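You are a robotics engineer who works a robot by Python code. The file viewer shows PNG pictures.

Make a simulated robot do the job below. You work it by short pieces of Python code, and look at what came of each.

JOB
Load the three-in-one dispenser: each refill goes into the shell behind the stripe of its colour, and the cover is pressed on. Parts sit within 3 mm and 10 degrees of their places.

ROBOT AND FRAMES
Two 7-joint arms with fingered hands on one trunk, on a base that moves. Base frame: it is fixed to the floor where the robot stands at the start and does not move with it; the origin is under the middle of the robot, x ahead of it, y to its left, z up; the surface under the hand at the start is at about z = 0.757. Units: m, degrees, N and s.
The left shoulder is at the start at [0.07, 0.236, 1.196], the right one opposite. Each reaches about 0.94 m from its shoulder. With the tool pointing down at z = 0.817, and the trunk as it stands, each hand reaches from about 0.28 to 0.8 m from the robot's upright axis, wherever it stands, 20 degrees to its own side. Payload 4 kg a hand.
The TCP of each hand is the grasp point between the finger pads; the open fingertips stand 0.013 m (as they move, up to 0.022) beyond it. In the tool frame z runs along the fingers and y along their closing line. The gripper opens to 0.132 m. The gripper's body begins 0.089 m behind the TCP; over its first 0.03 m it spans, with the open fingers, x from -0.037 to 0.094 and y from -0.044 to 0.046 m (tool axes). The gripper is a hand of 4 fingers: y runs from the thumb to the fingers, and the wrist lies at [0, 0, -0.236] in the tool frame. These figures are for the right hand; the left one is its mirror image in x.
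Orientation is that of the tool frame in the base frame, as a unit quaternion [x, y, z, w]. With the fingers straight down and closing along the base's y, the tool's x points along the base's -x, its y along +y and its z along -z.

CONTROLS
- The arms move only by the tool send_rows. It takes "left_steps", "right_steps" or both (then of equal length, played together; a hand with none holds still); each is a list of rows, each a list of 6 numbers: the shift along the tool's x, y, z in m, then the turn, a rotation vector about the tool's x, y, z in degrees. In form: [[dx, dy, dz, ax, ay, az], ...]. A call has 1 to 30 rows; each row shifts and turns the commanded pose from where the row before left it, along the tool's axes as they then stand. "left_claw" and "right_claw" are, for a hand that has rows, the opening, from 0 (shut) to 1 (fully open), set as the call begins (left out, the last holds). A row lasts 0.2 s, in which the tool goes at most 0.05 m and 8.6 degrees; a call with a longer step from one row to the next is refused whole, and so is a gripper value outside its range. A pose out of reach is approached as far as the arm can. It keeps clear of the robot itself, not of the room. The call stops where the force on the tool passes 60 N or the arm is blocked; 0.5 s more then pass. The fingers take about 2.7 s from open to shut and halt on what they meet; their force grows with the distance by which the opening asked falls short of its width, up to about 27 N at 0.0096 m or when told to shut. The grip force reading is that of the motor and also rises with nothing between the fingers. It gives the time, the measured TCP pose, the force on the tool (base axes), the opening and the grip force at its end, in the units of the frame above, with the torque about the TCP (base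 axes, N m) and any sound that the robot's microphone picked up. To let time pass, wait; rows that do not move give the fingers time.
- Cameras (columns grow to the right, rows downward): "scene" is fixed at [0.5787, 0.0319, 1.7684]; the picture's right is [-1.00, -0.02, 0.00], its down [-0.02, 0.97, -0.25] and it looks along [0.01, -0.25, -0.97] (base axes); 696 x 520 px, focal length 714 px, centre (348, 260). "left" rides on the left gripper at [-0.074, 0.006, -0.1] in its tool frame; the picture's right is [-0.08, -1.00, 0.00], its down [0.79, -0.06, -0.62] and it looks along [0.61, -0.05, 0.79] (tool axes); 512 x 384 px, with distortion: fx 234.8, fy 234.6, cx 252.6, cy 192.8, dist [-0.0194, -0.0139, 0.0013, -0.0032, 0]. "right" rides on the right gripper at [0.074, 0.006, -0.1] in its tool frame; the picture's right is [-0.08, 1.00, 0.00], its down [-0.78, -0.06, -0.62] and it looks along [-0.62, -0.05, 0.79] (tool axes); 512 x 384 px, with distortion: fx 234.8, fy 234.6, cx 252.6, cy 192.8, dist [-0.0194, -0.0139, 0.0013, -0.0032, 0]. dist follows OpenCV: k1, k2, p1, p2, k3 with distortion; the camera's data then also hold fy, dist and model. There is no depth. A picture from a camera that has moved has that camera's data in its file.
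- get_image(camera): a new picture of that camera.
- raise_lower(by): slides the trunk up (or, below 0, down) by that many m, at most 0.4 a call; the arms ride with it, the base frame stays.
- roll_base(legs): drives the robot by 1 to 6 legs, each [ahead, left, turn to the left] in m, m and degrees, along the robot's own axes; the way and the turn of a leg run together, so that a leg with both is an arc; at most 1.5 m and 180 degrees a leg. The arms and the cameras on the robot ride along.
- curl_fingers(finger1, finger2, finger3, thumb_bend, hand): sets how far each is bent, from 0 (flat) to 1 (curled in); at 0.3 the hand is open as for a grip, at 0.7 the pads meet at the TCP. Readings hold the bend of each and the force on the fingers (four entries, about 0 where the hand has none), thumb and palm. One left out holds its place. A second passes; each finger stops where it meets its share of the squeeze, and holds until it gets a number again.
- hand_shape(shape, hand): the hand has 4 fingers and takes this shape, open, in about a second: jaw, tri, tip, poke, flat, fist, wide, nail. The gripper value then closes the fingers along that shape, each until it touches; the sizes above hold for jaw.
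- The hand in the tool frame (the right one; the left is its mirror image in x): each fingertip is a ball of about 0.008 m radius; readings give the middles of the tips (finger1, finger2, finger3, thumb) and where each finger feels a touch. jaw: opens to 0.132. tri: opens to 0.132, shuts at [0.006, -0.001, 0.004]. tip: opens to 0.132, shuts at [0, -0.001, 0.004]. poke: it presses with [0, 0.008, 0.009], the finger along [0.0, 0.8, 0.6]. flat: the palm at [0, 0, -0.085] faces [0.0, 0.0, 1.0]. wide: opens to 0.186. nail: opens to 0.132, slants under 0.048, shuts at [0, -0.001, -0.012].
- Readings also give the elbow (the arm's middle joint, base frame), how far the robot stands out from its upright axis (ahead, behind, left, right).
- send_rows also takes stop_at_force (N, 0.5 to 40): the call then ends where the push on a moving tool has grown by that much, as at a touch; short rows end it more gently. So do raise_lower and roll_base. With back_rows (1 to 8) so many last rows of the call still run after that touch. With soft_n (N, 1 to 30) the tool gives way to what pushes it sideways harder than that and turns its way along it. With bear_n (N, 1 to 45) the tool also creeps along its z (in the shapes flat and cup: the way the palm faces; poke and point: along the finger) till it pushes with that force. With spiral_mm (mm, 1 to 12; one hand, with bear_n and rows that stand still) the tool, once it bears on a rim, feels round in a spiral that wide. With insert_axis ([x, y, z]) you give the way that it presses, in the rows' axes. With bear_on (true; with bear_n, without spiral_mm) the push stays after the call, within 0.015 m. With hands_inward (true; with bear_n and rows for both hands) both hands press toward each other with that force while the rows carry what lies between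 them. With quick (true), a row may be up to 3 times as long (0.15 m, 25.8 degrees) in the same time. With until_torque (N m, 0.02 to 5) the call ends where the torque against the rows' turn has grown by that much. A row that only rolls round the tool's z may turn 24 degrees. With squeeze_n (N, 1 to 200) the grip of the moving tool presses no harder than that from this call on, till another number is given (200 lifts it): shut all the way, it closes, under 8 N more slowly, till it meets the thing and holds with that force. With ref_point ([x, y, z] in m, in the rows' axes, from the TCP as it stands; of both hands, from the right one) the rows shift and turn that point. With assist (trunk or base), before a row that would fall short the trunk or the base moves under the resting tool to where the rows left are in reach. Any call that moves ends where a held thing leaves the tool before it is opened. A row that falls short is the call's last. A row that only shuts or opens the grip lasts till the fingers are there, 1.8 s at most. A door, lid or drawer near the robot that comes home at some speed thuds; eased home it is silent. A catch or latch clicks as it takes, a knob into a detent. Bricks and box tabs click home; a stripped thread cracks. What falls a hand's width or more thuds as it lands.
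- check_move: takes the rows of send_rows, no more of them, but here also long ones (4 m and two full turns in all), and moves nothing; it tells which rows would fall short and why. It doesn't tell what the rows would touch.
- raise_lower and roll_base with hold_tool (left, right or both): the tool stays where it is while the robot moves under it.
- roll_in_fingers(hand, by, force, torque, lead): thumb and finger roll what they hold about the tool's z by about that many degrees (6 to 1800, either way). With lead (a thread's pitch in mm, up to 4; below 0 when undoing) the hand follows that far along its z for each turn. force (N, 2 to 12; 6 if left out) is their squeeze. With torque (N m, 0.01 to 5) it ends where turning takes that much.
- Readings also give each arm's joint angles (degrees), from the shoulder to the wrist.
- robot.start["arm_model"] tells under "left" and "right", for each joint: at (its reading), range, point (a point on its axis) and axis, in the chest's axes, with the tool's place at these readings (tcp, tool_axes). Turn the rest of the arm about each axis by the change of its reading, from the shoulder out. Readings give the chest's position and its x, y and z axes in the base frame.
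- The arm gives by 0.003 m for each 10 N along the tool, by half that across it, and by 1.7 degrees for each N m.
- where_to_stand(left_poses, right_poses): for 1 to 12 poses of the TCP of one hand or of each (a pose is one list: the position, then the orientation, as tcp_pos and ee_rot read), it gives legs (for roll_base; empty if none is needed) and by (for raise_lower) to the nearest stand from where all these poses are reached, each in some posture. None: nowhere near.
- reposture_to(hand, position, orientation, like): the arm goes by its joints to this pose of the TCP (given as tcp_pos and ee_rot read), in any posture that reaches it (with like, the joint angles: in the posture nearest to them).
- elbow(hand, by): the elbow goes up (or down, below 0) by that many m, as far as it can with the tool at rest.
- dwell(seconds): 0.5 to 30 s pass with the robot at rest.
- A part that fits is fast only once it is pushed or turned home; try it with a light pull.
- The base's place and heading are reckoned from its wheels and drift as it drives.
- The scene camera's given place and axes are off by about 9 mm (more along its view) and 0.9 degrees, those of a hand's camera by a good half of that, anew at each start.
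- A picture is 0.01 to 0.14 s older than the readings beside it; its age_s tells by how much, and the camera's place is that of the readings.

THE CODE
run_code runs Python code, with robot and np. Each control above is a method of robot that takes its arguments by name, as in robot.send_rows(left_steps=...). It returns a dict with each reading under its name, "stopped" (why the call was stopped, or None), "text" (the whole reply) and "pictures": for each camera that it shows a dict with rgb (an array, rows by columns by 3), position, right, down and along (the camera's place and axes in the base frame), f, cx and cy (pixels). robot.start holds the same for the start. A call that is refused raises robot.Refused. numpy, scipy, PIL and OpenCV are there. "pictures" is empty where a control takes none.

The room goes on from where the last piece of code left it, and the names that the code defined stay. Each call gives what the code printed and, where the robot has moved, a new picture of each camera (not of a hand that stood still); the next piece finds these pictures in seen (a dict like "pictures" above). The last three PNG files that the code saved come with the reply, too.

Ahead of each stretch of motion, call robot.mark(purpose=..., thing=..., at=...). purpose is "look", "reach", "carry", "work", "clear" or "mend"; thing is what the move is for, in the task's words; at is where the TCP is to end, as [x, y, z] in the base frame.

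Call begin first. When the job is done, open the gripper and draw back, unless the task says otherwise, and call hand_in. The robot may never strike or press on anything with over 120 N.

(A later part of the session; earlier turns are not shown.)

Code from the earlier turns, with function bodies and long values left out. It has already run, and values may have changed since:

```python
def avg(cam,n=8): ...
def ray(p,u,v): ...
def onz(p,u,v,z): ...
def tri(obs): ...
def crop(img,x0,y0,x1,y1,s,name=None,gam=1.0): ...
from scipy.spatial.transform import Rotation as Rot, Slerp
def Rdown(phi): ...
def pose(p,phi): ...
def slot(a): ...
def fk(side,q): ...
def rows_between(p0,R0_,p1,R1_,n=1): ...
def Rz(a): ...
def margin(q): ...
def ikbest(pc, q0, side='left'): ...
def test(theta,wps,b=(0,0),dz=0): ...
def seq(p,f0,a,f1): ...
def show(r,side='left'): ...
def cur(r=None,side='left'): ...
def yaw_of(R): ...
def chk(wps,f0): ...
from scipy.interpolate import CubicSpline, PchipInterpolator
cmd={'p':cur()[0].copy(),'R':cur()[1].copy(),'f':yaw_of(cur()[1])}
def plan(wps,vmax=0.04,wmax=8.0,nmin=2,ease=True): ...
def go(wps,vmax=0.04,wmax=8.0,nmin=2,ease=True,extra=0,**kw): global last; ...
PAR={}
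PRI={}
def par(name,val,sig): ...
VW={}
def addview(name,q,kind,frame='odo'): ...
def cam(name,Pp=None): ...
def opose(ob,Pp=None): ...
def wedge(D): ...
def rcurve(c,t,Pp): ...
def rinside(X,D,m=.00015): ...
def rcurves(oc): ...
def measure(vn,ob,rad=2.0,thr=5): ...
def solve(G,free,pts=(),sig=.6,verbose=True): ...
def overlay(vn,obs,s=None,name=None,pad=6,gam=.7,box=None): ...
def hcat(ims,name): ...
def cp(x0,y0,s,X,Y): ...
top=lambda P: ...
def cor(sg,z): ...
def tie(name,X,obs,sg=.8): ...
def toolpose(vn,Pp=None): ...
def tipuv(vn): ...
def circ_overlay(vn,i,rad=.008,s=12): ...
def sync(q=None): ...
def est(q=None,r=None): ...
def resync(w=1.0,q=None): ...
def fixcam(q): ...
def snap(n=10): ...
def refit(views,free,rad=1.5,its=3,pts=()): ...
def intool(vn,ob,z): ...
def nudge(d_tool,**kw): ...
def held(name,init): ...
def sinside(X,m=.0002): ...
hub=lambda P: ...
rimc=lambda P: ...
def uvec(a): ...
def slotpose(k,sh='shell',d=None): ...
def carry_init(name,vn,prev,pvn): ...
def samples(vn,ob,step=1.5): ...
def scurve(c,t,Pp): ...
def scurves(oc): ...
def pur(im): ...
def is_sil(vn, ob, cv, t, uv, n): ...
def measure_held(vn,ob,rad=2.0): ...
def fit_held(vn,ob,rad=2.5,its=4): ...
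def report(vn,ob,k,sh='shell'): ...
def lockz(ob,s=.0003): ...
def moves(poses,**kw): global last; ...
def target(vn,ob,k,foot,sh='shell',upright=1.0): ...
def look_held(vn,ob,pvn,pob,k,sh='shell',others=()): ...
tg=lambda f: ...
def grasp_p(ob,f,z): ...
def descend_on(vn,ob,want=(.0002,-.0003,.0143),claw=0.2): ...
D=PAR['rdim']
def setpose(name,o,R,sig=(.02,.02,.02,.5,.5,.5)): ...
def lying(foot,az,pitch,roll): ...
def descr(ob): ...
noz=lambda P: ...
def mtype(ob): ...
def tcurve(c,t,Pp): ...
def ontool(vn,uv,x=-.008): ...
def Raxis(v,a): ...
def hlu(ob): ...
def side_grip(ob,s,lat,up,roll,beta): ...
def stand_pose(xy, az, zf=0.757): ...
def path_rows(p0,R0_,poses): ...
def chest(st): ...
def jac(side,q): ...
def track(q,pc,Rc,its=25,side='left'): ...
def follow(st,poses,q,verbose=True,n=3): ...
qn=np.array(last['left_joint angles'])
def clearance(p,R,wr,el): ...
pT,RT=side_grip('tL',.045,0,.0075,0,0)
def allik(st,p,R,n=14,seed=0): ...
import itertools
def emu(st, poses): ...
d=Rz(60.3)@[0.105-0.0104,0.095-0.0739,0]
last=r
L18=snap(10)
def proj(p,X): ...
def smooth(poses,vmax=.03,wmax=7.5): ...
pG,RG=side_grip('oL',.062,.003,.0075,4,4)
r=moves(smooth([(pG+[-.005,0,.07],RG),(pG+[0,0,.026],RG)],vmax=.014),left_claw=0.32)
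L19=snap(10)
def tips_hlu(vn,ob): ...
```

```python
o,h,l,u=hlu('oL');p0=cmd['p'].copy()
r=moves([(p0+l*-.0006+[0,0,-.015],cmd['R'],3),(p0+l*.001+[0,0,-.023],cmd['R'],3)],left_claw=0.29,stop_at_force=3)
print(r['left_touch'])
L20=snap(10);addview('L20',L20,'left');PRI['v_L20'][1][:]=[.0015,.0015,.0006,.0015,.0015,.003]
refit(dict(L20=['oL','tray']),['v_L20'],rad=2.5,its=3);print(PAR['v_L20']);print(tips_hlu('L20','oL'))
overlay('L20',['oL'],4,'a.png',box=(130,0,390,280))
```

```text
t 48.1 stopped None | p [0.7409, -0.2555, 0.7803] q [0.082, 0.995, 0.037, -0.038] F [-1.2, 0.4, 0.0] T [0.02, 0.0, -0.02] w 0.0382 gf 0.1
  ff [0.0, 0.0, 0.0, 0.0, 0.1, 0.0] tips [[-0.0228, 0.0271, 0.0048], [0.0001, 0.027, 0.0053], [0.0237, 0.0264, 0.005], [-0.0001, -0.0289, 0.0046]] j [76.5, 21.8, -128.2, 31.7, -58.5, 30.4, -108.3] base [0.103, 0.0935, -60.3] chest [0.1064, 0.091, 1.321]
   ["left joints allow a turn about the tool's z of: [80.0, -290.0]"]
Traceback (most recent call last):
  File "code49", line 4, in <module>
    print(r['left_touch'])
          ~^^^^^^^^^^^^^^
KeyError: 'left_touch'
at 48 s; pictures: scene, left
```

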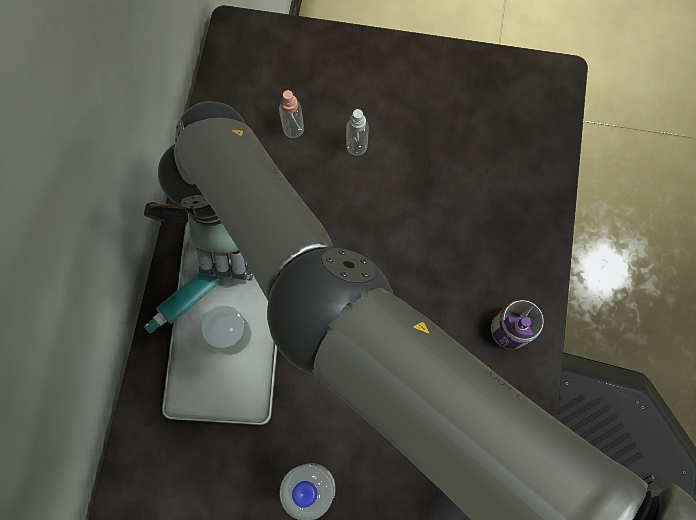

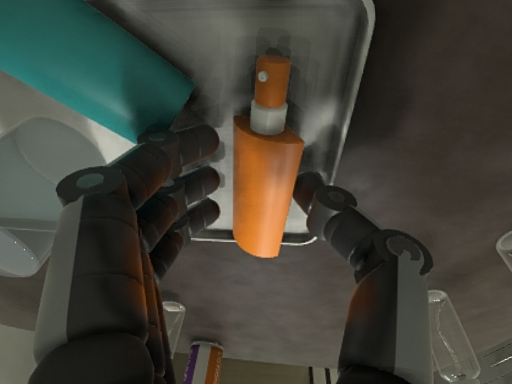

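```python
L20=snap(10);addview('L20',L20,'left');PRI['v_L20'][1][:]=[.0015,.0015,.0006,.0015,.0015,.003]
refit(dict(L20=['oL','tray']),['v_L20'],rad=2.5,its=3);print(PAR['v_L20']);print(tips_hlu('L20','oL'))
overlay('L20',['oL'],4,'a.png',box=(130,20,390,280))
```

```text
edges 450 med 0.38914134157427394 pts rms 0
[-0.0008 -0.0015 -0.0006  0.0041  0.0014 -0.004 ]
[[ 83.4  30.2   4.2  13.9]
 [ 60.5  30.1   5.3  15.4]
 [ 37.   29.5   7.3  17.7]
 [ 60.4 -25.7   2.1  12.1]]
at 48 s; pictures: a.png
```

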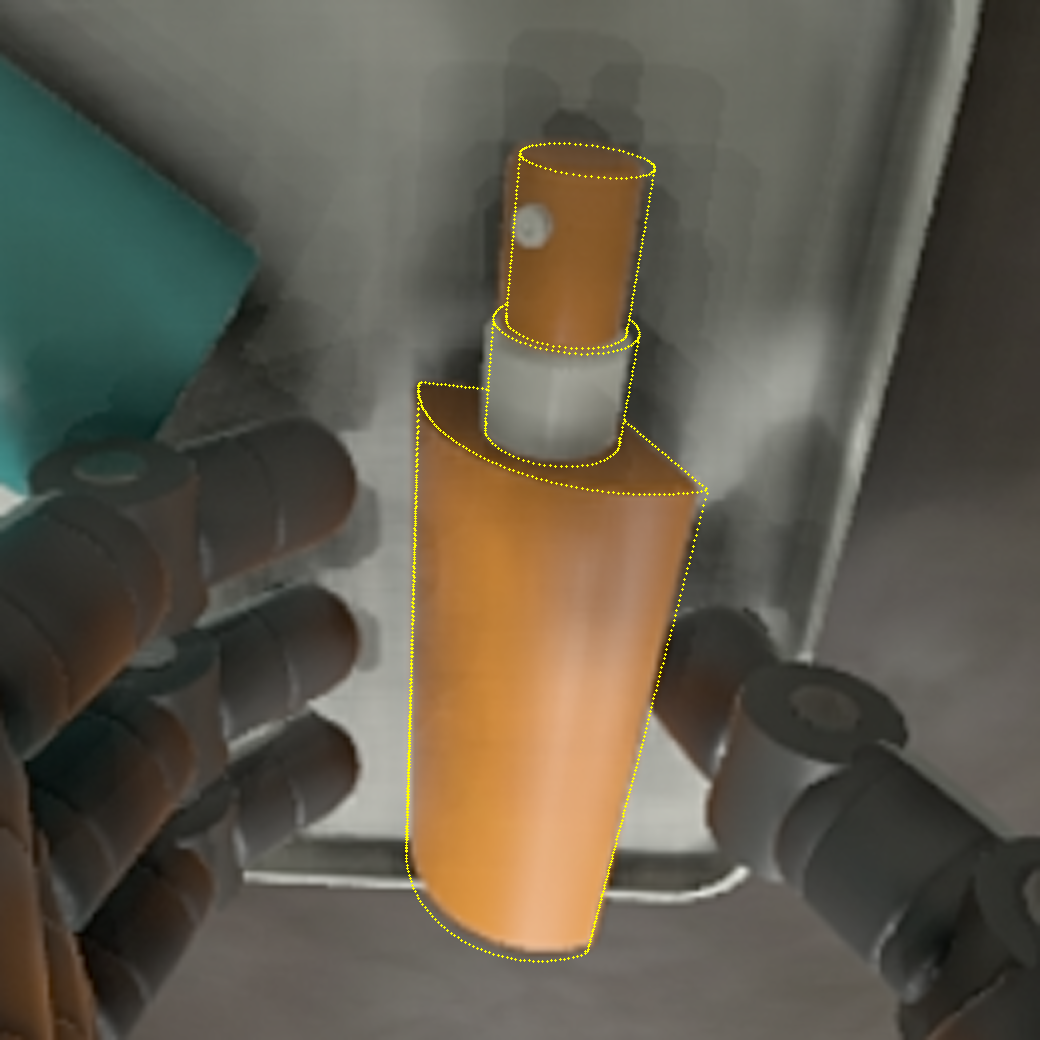

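```python
r=robot.send_rows(left_steps=[[0]*6],left_claw=0.0,squeeze_n=6);last=r;show(r);print(r.get('left_touch'))
L21=snap(10);addview('L21',L21,'left')
setpose('o21',*opose('oL'));refit(dict(L21=['o21']),['o21'],rad=5,its=2);refit(dict(L21=['o21']),['o21'],rad=3,its=4);descr('o21');print(tips_hlu('L21','o21'))
overlay('L21',['o21'],4,'a.png',box=(130,20,390,280))
```

```text
t 49.2 stopped None | p [0.7407, -0.2557, 0.7807] q [0.082, 0.995, 0.038, -0.038] F [0.1, 0.4, 0.2] T [-0.01, -0.02, -0.01] w 0.0248 gf 4.8
  ff [0.1, 0.1, 1.3, 0.0, 0.8, 0.0] tips [[-0.0227, 0.0229, 0.0052], [-0.0003, 0.0201, 0.0047], [0.0228, 0.0171, 0.0053], [0.0002, -0.024, 0.0035]] j [76.5, 21.7, -128.3, 31.6, -58.6, 30.5, -108.3] base [0.103, 0.0935, -60.3] chest [0.1063, 0.091, 1.321]
   ["left joints allow a turn about the tool's z of: [80.0, -290.0]"]
[None, None, [0.023, 0.0111, 0.0101], [0.0002, -0.0167, -0.0009]]
edges 223 med 0.6037326037824745 pts rms 0
  o21 [ 0.6792 -0.2472  0.7708  2.422   0.286   1.5516] +- [0.0002 0.0002 0.0002 0.0122 0.0036 0.0034]
edges 207 med 0.40415269449695035 pts rms 0
  o21 [ 0.6796 -0.2461  0.7703  2.3702  0.2993  1.5401] +- [0.0002 0.0001 0.0001 0.0082 0.0021 0.0029]
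o21 foot [ 0.6796 -0.2461  0.7703] shoulder [ 0.7693 -0.2636  0.7705] az -11.0 pitch 0.1 roll(left+) 33.2
[[ 83.2  25.8   4.9  14. ]
 [ 61.   22.3   7.1  16.2]
 [ 38.   18.7   8.3  17.4]
 [ 61.7 -21.8   5.3  14.5]]
at 49 s; pictures: scene, left, a.png
```

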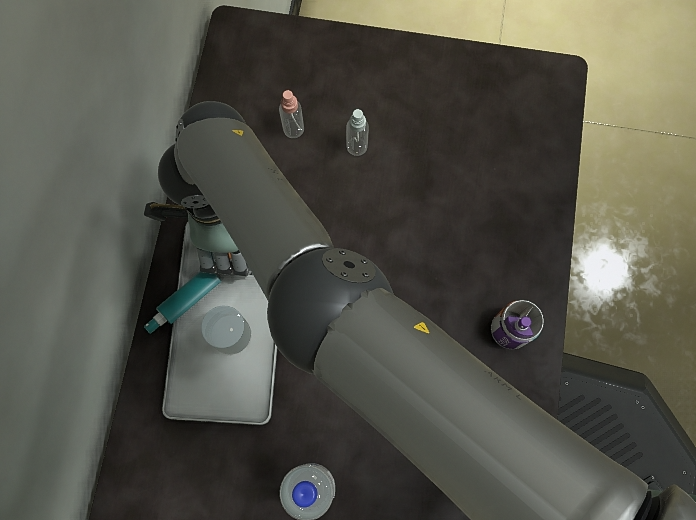

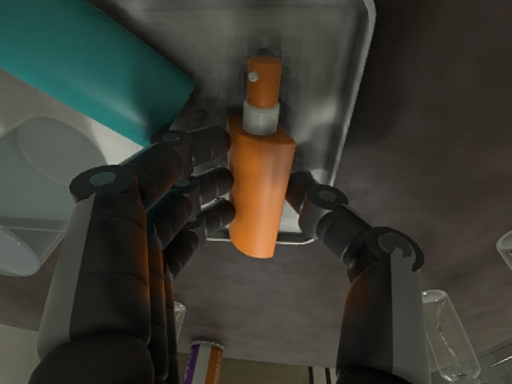

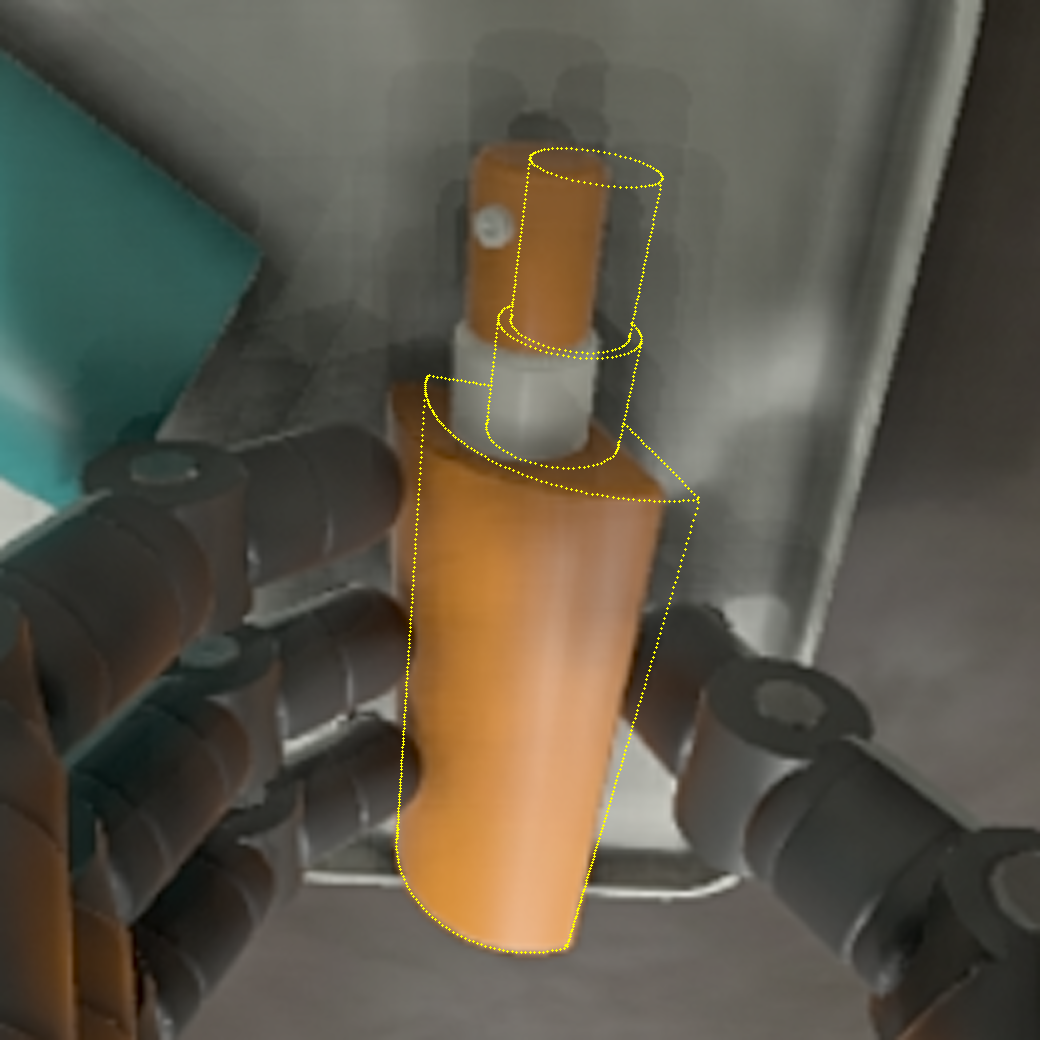

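```python
r=robot.dwell(seconds=1.0);last=r;show(r);print(r.get('left_touch'))
L22=snap(10);addview('L22',L22,'left')
def chroma_fit(vn,ob,key,box=None,iters=(8,6,4,3,2,2,1.5)):
    for rad in iters:
        G=measure_held(vn,ob,rad);solve(G,[ob],verbose=False)
    e,_=solve(G,[ob],verbose=False);return np.median(np.abs(e)),len(e)
setpose('o22',*lying([.6795,-.2465,.7715],-8.5,0,30))
print(chroma_fit('L22','o22','o'));descr('o22');print(tips_hlu('L22','o22'))
overlay('L22',['o22'],4,'a.png',box=(130,20,390,280))
```

```text
t 50.2 stopped None | p [0.7406, -0.2556, 0.7808] q [0.082, 0.995, 0.038, -0.038] F [0.0, 0.7, 1.3] T [0.0, 0.01, -0.03] w 0.0237 gf 6.2
  ff [1.4, 1.9, 1.2, 0.1, 4.0, 0.0] tips [[-0.0236, 0.0214, 0.0047], [-0.0001, 0.0184, 0.0055], [0.0217, 0.0168, 0.0052], [0.0006, -0.0205, 0.0034]] j [76.5, 21.7, -128.3, 31.6, -58.6, 30.6, -108.3] base [0.103, 0.0935, -60.3] chest [0.1062, 0.0911, 1.321]
[[-0.0229, 0.0153, 0.0072], [0.0003, 0.0131, 0.008], [0.0224, 0.0123, 0.0094], [0.0, -0.0138, 0.0012]]
(np.float64(0.2266374488238852), 375)
o22 foot [ 0.6799 -0.2468  0.772 ] shoulder [ 0.7705 -0.259   0.7734] az -7.7 pitch 0.9 roll(left+) 37.4
[[ 84.9  20.1   2.4  14.5]
 [ 61.3  17.8   3.8  15.4]
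 [ 39.6  16.7   6.1  17.4]
 [ 59.5 -21.1   3.3  14.9]]
at 50 s; pictures: scene, a.png
```

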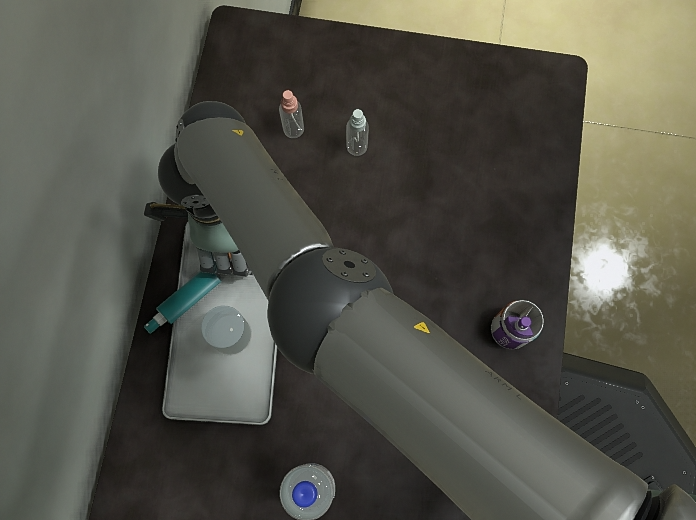

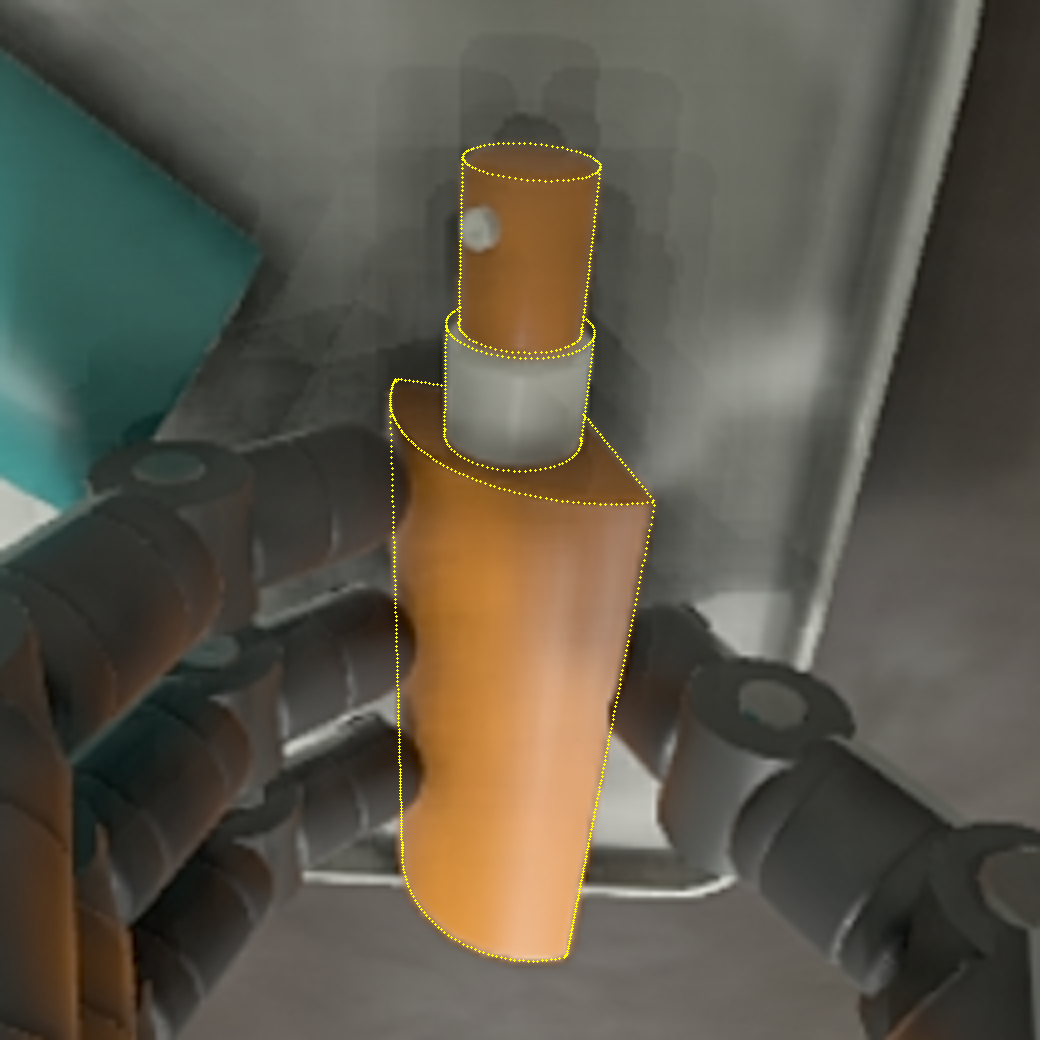

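```python
p0=cmd['p'].copy()
r=moves([(p0+[0.001,0,.003],cmd['R'],2),(p0+[0.001,0,.02],cmd['R'],4)],extra=2);print(r.get('left_touch'))
def carry_init(name,vn,prev,pvn):
    p0,R0_=toolpose(pvn);p1,R1_=toolpose(vn);o,R=opose(prev);M=R1_@R0_.T;setpose(name,p1+M@(o-p0),M@R)
def inhand(vn,ob):
    p,R=toolpose(vn);o,Ro=opose(ob);Rr=R.T@Ro;pr=R.T@(o-p)
    print('in hand: foot',np.round(pr*1000,1),'axis',np.round(Rr[:,2],3),'outward',np.round(Rr[:,0],3),'roll',round(np.degrees(np.arctan2(Rr[1,0],-Rr[2,0])),1));return pr,Rr
L23=snap(10);addview('L23',L23,'left');carry_init('o23','L23','o22','L22')
print(chroma_fit('L23','o23','o'));inhand('L22','o22');inhand('L23','o23');descr('o23')
overlay('L23',['o23'],4,'a.png',box=(130,20,390,280))
```

```text
t 52.2 stopped stopped in row 8 (left hand): the held thing left the tool; the commanded pose is now the measured one | p [0.7405, -0.2549, 0.8019] q [0.082, 0.995, 0.037, -0.039] F [0.2, 0.2, 1.5] T [-0.02, -0.02, 0.02] w 0.0076 gf 0.0
  ff [0.8, 0.5, 0.2, 0.0, 1.2, 0.1] tips [[-0.0231, 0.0133, 0.0073], [-0.0002, 0.0123, 0.0054], [0.0232, 0.0108, 0.0062], [-0.0001, -0.0139, 0.0028]] j [79.5, 24.5, -126.3, 37.2, -60.7, 27.7, -108.0] base [0.103, 0.0935, -60.3] chest [0.1063, 0.091, 1.321]
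   ["left joints allow a turn about the tool's z of: [80.0, -300.0]", 'stopped in row 8 (left hand): the held thing left the tool; the commanded pose is now the measured one']
[[-0.0233, 0.0071, 0.0109], [-0.0004, 0.0069, 0.0102], None, [-0.0008, -0.0057, 0.0062]]
(np.float64(0.24855960792520934), 238)
in hand: foot [60.  -1.7 13.9] axis [-0.995  0.034 -0.097] outward [ 0.095  0.66  -0.745] roll 41.5
in hand: foot [60.3 -0.9 28.5] axis [-0.978  0.03  -0.206] outward [ 0.105  0.927 -0.36 ] roll 68.8
o23 foot [ 0.6787 -0.2438  0.7785] shoulder [ 0.7684 -0.2568  0.79  ] az -8.2 pitch 7.2 roll(left+) 64.4
at 52 s; pictures: scene, left, a.png
```

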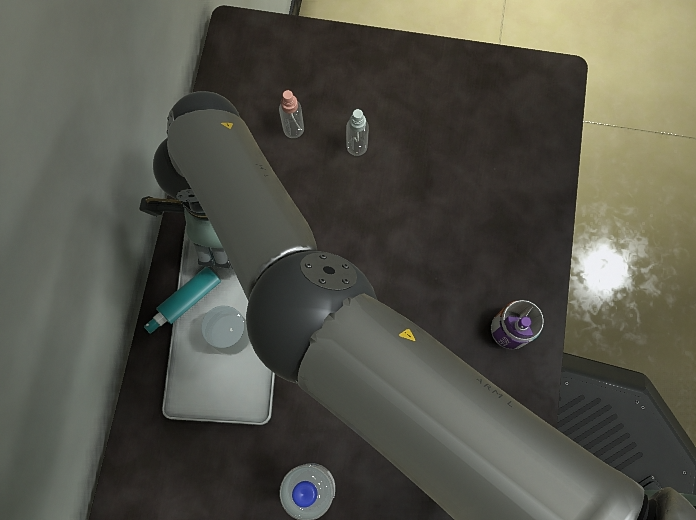

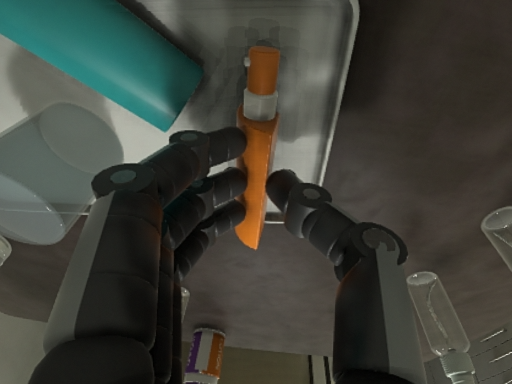

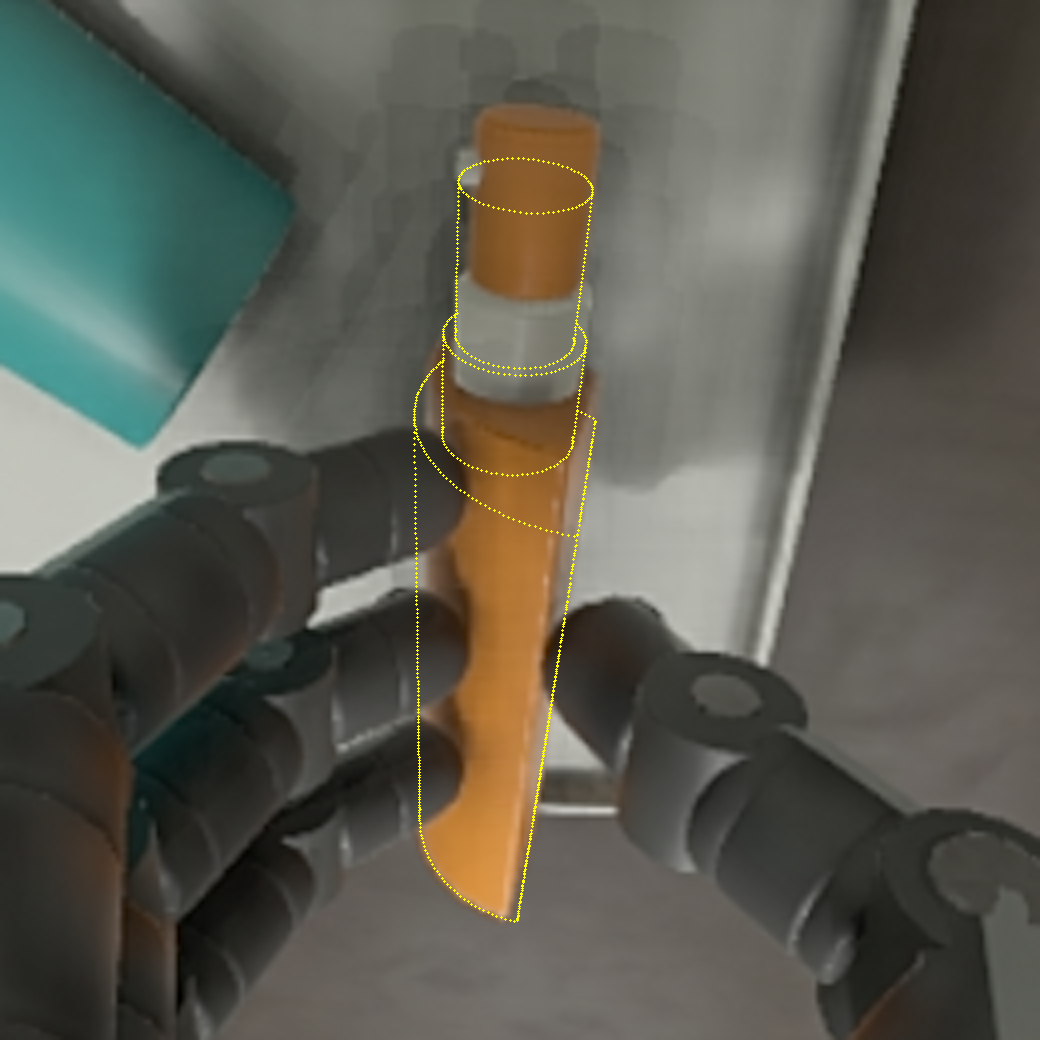

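```python
best=None
for roll in (60,68,76,84):
    A,C,al=wedge(D);zz=.7613+abs(C[1])*np.sin(np.radians(roll))-C[0]*np.cos(np.radians(roll))
    setpose('o23',*lying([.6795,-.245,zz],-8.5,0,roll));m_=chroma_fit('L23','o23','o',iters=(5,4,3,2,2,1.5));print(roll,m_);descr('o23')
    if best is None or m_[0]/m_[1]<best[0]: best=(m_[0]/m_[1],PAR['o23'].copy())
PAR['o23']=best[1];inhand('L23','o23');print(tips_hlu('L23','o23'))
def section(vn,ob,s=.06):
    o,h,l,u=hlu(ob);R=opose(ob)[1];A,C,al=wedge(D)
    for n,Q in dict(apex=A,cplus=C,cminus=C*[1,-1],arcc=[-D[3],0]).items():
        X=o+R@[Q[0],Q[1],s];print(n,'l',round((X-o)@l*1000,1),'v',round((X[2]-.7613)*1000,1))
section('L23','o23')
overlay('L23',['o23'],4,'a.png',box=(130,20,390,280))
```

```text
60 (np.float64(0.2926793340319391), 345)
o23 foot [ 0.6815 -0.2442  0.7814] shoulder [ 0.7719 -0.2577  0.7831] az -8.5 pitch 1.1 roll(left+) 64.4
68 (np.float64(0.24876312840433368), 401)
o23 foot [ 0.6813 -0.2437  0.7801] shoulder [ 0.7717 -0.2575  0.7815] az -8.7 pitch 0.9 roll(left+) 69.4
76 (np.float64(0.24861507207466943), 402)
o23 foot [ 0.6813 -0.2437  0.7801] shoulder [ 0.7717 -0.2575  0.7815] az -8.7 pitch 0.9 roll(left+) 69.4
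84 (np.float64(0.25171651483929236), 402)
o23 foot [ 0.6813 -0.2437  0.7801] shoulder [ 0.7717 -0.2575  0.7815] az -8.7 pitch 0.9 roll(left+) 69.4
in hand: foot [57.9 -0.3 26.8] axis [-0.995  0.016 -0.099] outward [ 0.043  0.957 -0.286] roll 73.4
[[ 82.7  11.5  12.3  32.3]
 [ 60.1  10.6  16.4  36.1]
 [ 36.7   9.4  17.8  37.1]
 [ 59.9 -15.7  17.2  36.9]]
apex l -11.0 v 15.6
cplus l -7.3 v 38.2
cminus l 6.7 v 1.0
arcc l -11.9 v 15.2
at 52 s; pictures: a.png
```

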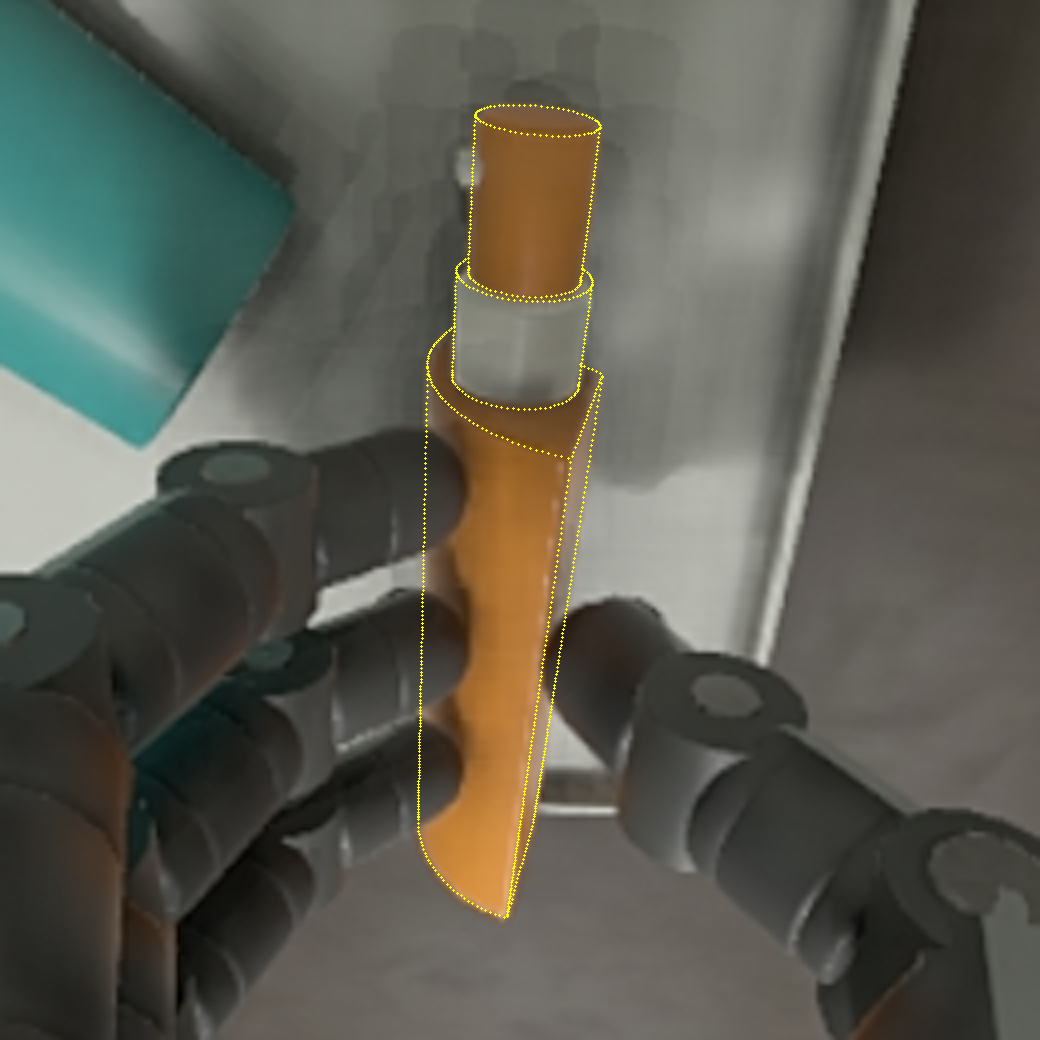

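```python
o,h,l,u=hlu('o23');p0=cmd['p'].copy()
r=moves([(p0+l*.0012+[0,0,-.003],cmd['R'],1),(p0+l*.0022+[0,0,-.017],cmd['R'],3)],left_claw=0.165);print(r.get('left_touch'))
L24=snap(10);addview('L24',L24,'left');setpose('o24',*opose('o23'))
print(chroma_fit('L24','o24','o',iters=(5,4,3,2,2,1.5)));descr('o24');print(tips_hlu('L24','o24'));section('L24','o24')
overlay('L24',['o24'],4,'a.png',box=(130,20,390,280))
```

```text
t 53.5 stopped None | p [0.7424, -0.2538, 0.7872] q [0.082, 0.995, 0.037, -0.038] F [-0.3, -0.2, 3.8] T [0.04, -0.02, 0.02] w 0.0232 gf 0.0
  ff [3.3, 0.3, 0.1, 0.1, 1.5, 0.1] tips [[-0.0228, 0.0202, 0.0046], [0.0005, 0.0191, 0.005], [0.0233, 0.0186, 0.0051], [0.0003, -0.0218, 0.004]] j [77.1, 22.4, -127.9, 32.7, -59.0, 30.0, -108.3] base [0.103, 0.0935, -60.3] chest [0.1065, 0.0918, 1.3218]
   ["left joints allow a turn about the tool's z of: [80.0, -290.0]"]
[[-0.0254, 0.0156, 0.0104], [-0.0011, 0.0126, 0.0098], None, [0.0006, -0.0125, 0.0054]]
(np.float64(0.5531517689694617), 250)
o24 foot [ 0.6839 -0.2479  0.8044] shoulder [ 0.7721 -0.2575  0.7825] az -6.2 pitch -13.9 roll(left+) 68.2
[[ 84.8  19.6  -2.1  20.8]
 [ 61.9  19.7  -6.3  22.2]
 [ 39.4  20.4 -10.1  23.9]
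 [ 60.3 -21.1  -8.5  20.4]]
apex l -10.9 v 24.5
cplus l -7.7 v 46.5
cminus l 7.1 v 10.7
arcc l -11.8 v 24.2
at 54 s; pictures: scene, left, a.png
```

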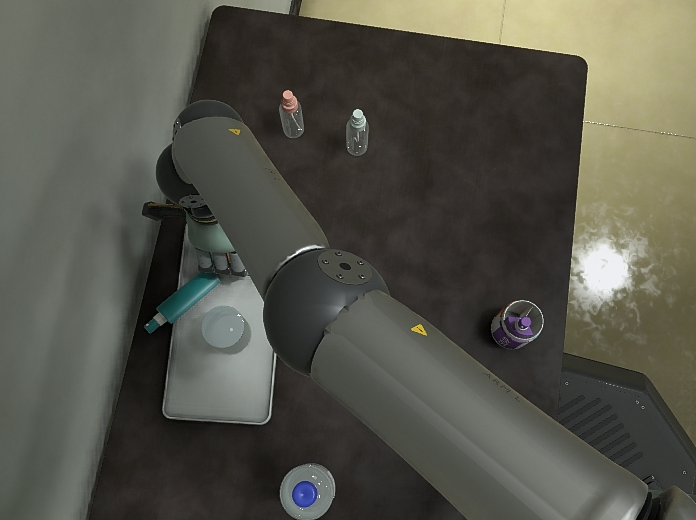

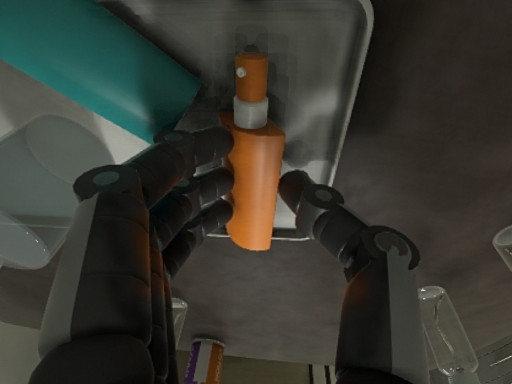

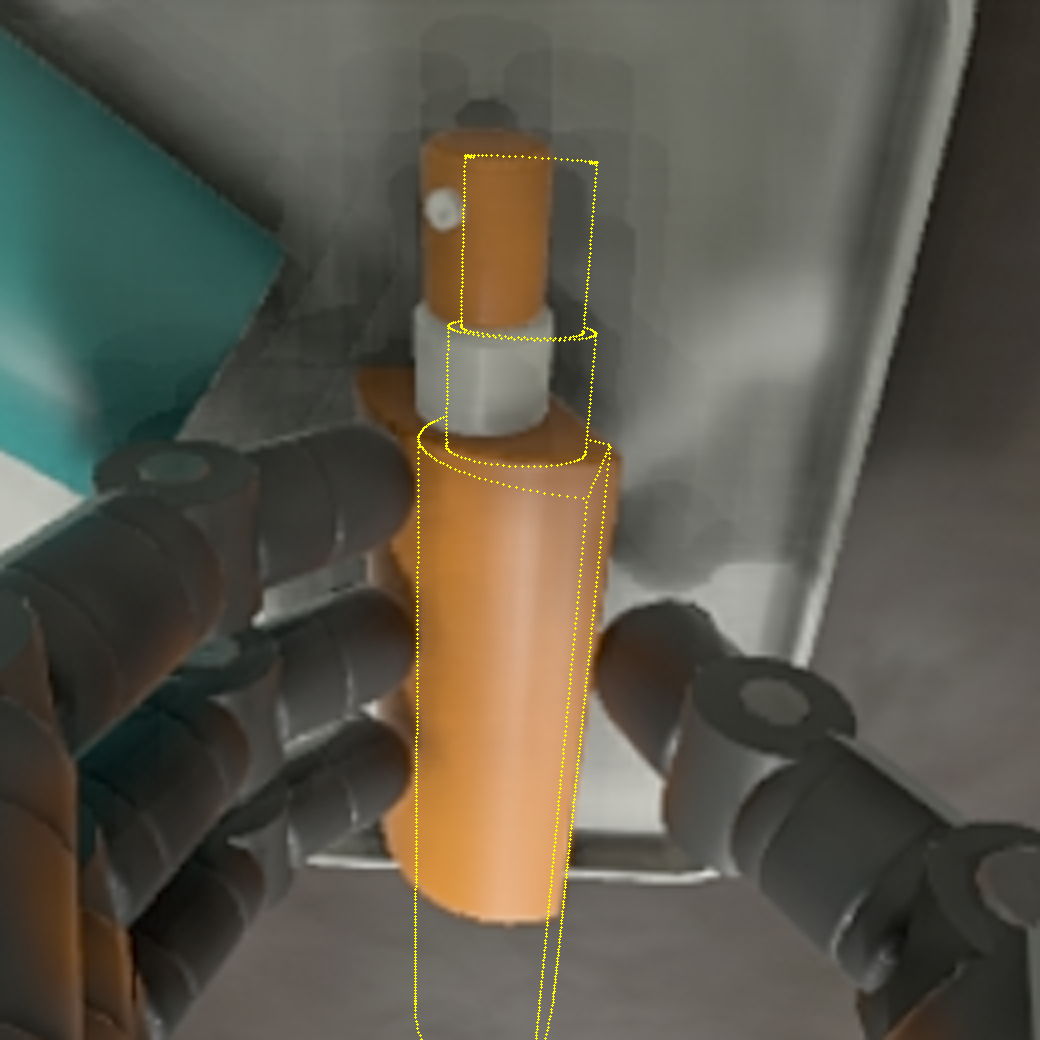

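```python
c=cam('S0');e=PAR['odo'];Mo=Rz(np.degrees(e[2]));tcp0=Mo@np.array(robot.start['right_tcp_pos'])+[e[0],e[1],0]
for z in (1.15,1.17,1.19,1.21): print(z-1.0336,onz(c,415,22,z)-tcp0,onz(c,415,50,z)-tcp0,onz(c,573,42,z)-tcp0)
setpose('o24',*lying([.6815,-.2440,.7715],-6.5,0,30));print(chroma_fit('L24','o24','o',iters=(5,4,3,2,2,1.5)));descr('o24');print(tips_hlu('L24','o24'));section('L24','o24')
overlay('L24',['o24'],4,'a.png',box=(130,20,390,280))
```

```text
0.11639999999999984 [ 0.0566 -0.0175  0.1164] [0.0574 0.0135 0.1164] [-0.0974  0.0052  0.1164]
0.13639999999999985 [ 0.0587 -0.0043  0.1364] [0.0595 0.0257 0.1364] [-0.0903  0.0176  0.1364]
0.15639999999999987 [0.0609 0.0088 0.1564] [0.0616 0.0379 0.1564] [-0.0833  0.03    0.1564]
0.1763999999999999 [0.063  0.022  0.1764] [0.0637 0.05   0.1764] [-0.0762  0.0425  0.1764]
(np.float64(0.2978445219663981), 364)
o24 foot [ 0.6819 -0.2419  0.7715] shoulder [ 0.7727 -0.2527  0.7729] az -6.8 pitch 0.9 roll(left+) 31.5
[[ 84.5  14.7   9.3  20.8]
 [ 61.2  14.6  11.1  22.2]
 [ 38.5  15.1  13.1  23.9]
 [ 59.5 -26.2   9.3  20.4]]
apex l -6.2 v 1.1
cplus l -17.1 v 21.2
cminus l 16.7 v 0.5
arcc l -6.6 v 0.3
at 54 s; pictures: a.png
```

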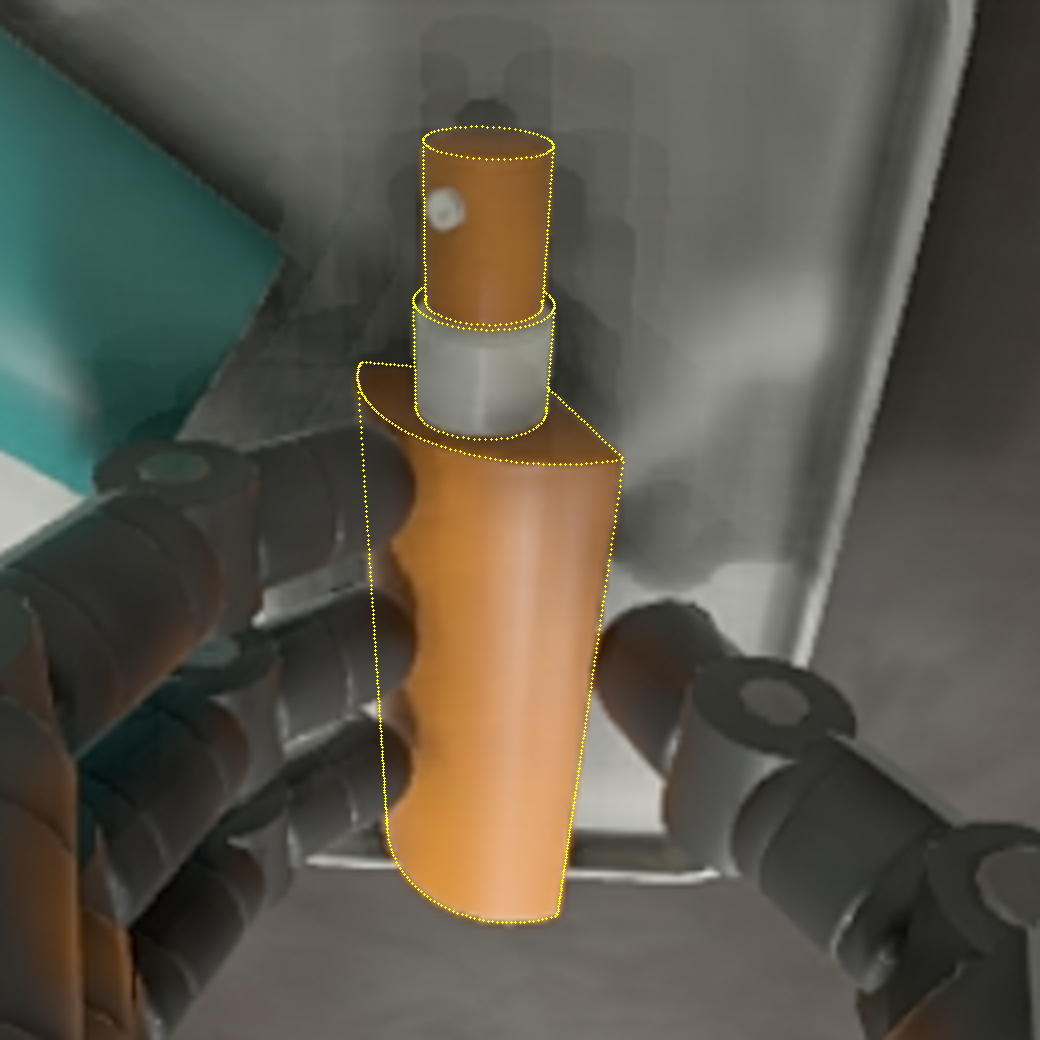

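```python
o,h,l,u=hlu('o24');setpose('o24f',*lying([o[0],o[1],.7717],np.degrees(np.arctan2(h[1],h[0])),0,30))
pG,RG=side_grip('o24f',.065,0.0,.0035,1,1);print(pG,cmd['p'],toolpose('L24')[0])
r=moves([(cmd['p']+l*.002+[0,0,.005],cmd['R'],1),(pG+[0,0,.016],RG,2),(pG+[0,0,.006],RG,2)],left_claw=0.31);print(r.get('left_touch'))
L25=snap(10);addview('L25',L25,'left');setpose('o25',*opose('o24f'))
print(chroma_fit('L25','o25','o',iters=(5,4,3,2,2,1.5)));descr('o25');print(tips_hlu('L25','o25'));section('L25','o25')
overlay('L25',['o25'],4,'a.png',box=(130,20,390,280))
```

```text
[ 0.7465 -0.2496  0.7752] [ 0.7406 -0.2526  0.7849] [ 0.742  -0.2539  0.7871]
t 55.6 stopped None | p [0.7479, -0.2498, 0.7818] q [0.058, 0.998, 0.01, -0.007] F [0.0, 0.0, -1.5] T [-0.02, -0.02, 0.0] w 0.0407 gf 0.0
  ff [0.0, 0.0, 0.0, 0.0, 0.0, 0.1] tips [[-0.0229, 0.0277, 0.0049], [0.0004, 0.0275, 0.0046], [0.023, 0.0281, 0.0062], [0.0006, -0.0304, 0.0037]] j [78.1, 30.1, -121.2, 45.6, -55.9, 17.4, -103.1] base [0.103, 0.0935, -60.3] chest [0.1062, 0.0919, 1.3211]
   ["left joints allow a turn about the tool's z of: [80.0, -360.0]"]
None
(np.float64(0.20581771422977418), 497)
o25 foot [ 0.6823 -0.2409  0.7706] shoulder [ 0.7728 -0.2528  0.772 ] az -7.5 pitch 0.9 roll(left+) 30.8
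[[ 88.1  26.6   4.5  15.2]
 [ 64.8  26.    5.5  15.8]
 [ 42.1  26.3   4.6  14.6]
 [ 65.4 -31.9   5.5  15.8]]
apex l -6.0 v 0.1
cplus l -17.2 v 20.1
cminus l 16.9 v -0.2
arcc l -6.5 v -0.7
at 56 s; pictures: scene, left, a.png
```

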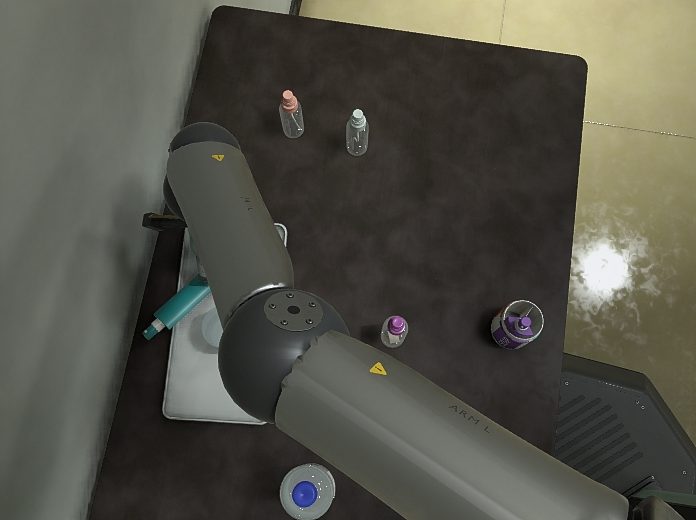

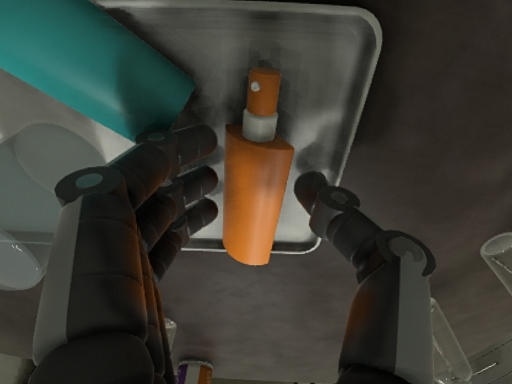

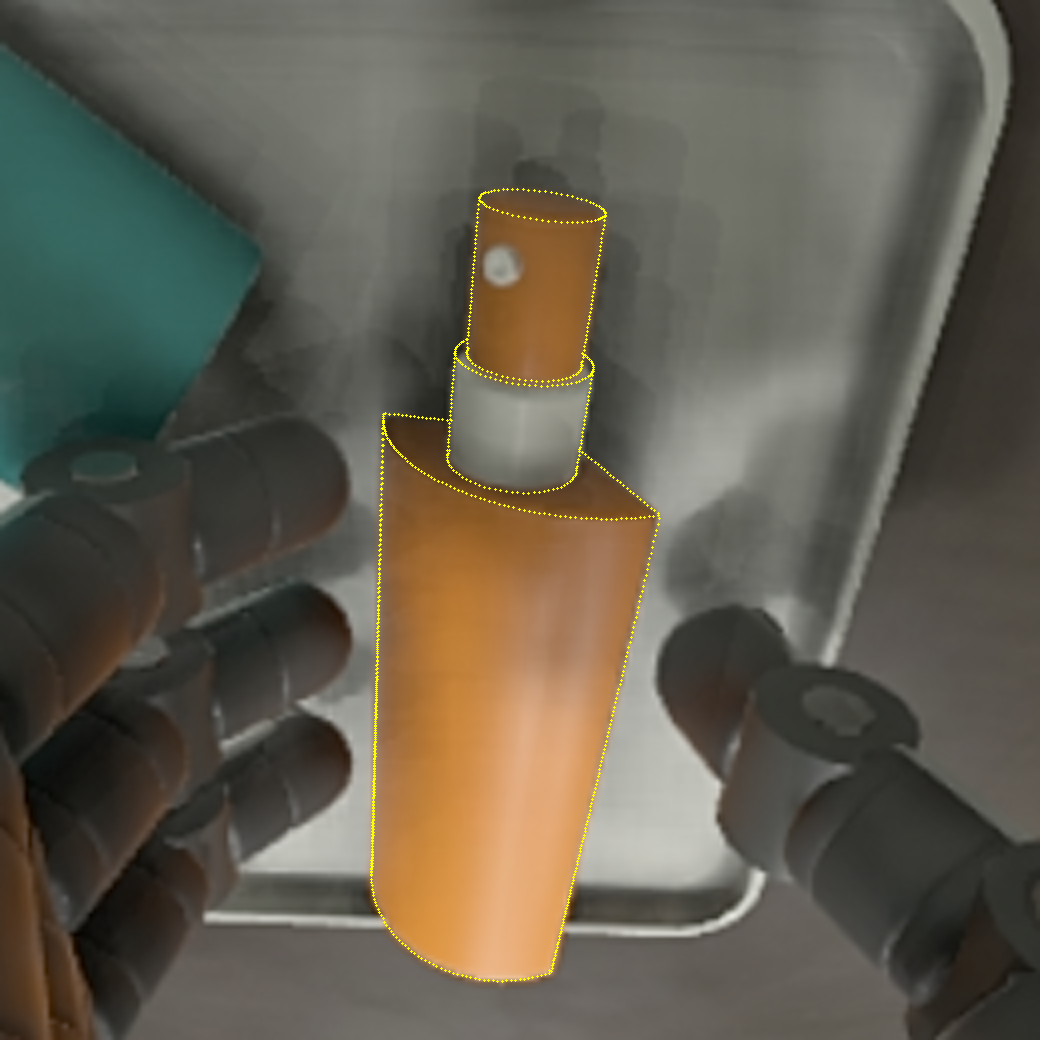

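```python
o,h,l,u=hlu('o25');p0=cmd['p'].copy()
r=moves([(p0+l*.0018+[0,0,-.004],cmd['R'],2),(p0+l*.002+[0,0,-.0075],cmd['R'],3)],left_claw=0.27,stop_at_force=2);print(r.get('left_touch'))
L26=snap(10);addview('L26',L26,'left');setpose('o26',*opose('o25'))
print(chroma_fit('L26','o26','o',iters=(5,4,3,2,2,1.5)));descr('o26');print(tips_hlu('L26','o26'));section('L26','o26')
```

```text
t 57.1 stopped stopped in row 5 (left hand): the force on the tool changed by as much as was asked; the commanded pose now lies on the row's line, as far along as the tool got | p [0.7469, -0.2472, 0.7756] q [0.058, 0.998, 0.01, -0.007] F [-0.1, 0.2, 1.6] T [-0.03, -0.01, -0.01] w 0.0359 gf 0.1
  ff [0.1, 0.0, 0.0, 0.0, 1.5, 0.1] tips [[-0.0227, 0.0257, 0.0048], [0.0002, 0.0256, 0.005], [0.0228, 0.0259, 0.0041], [-0.0002, -0.0273, 0.0029]] j [77.4, 29.9, -121.3, 45.0, -55.3, 17.5, -103.2] base [0.103, 0.0935, -60.3] chest [0.1061, 0.092, 1.3211]
   ["left joints allow a turn about the tool's z of: [80.0, -360.0]", "stopped in row 5 (left hand): the force on the tool changed by as much as was asked; the commanded pose now lies on the row's line, as far along as the tool got"]
[None, None, None, [-0.0059, -0.0304, 0.0145]]
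(np.float64(0.2933418403257201), 512)
o26 foot [ 0.6816 -0.2391  0.7712] shoulder [ 0.7722 -0.2509  0.7727] az -7.5 pitch 0.9 roll(left+) 30.8
[[ 87.3  25.4  -1.7   9.6]
 [ 64.4  25.   -1.2   9.7]
 [ 41.8  25.    0.4  11. ]
 [ 65.6 -27.9  -0.1  10.9]]
apex l -6.0 v 0.7
cplus l -17.2 v 20.7
cminus l 16.9 v 0.4
arcc l -6.5 v -0.1
at 57 s; pictures: scene, left
```

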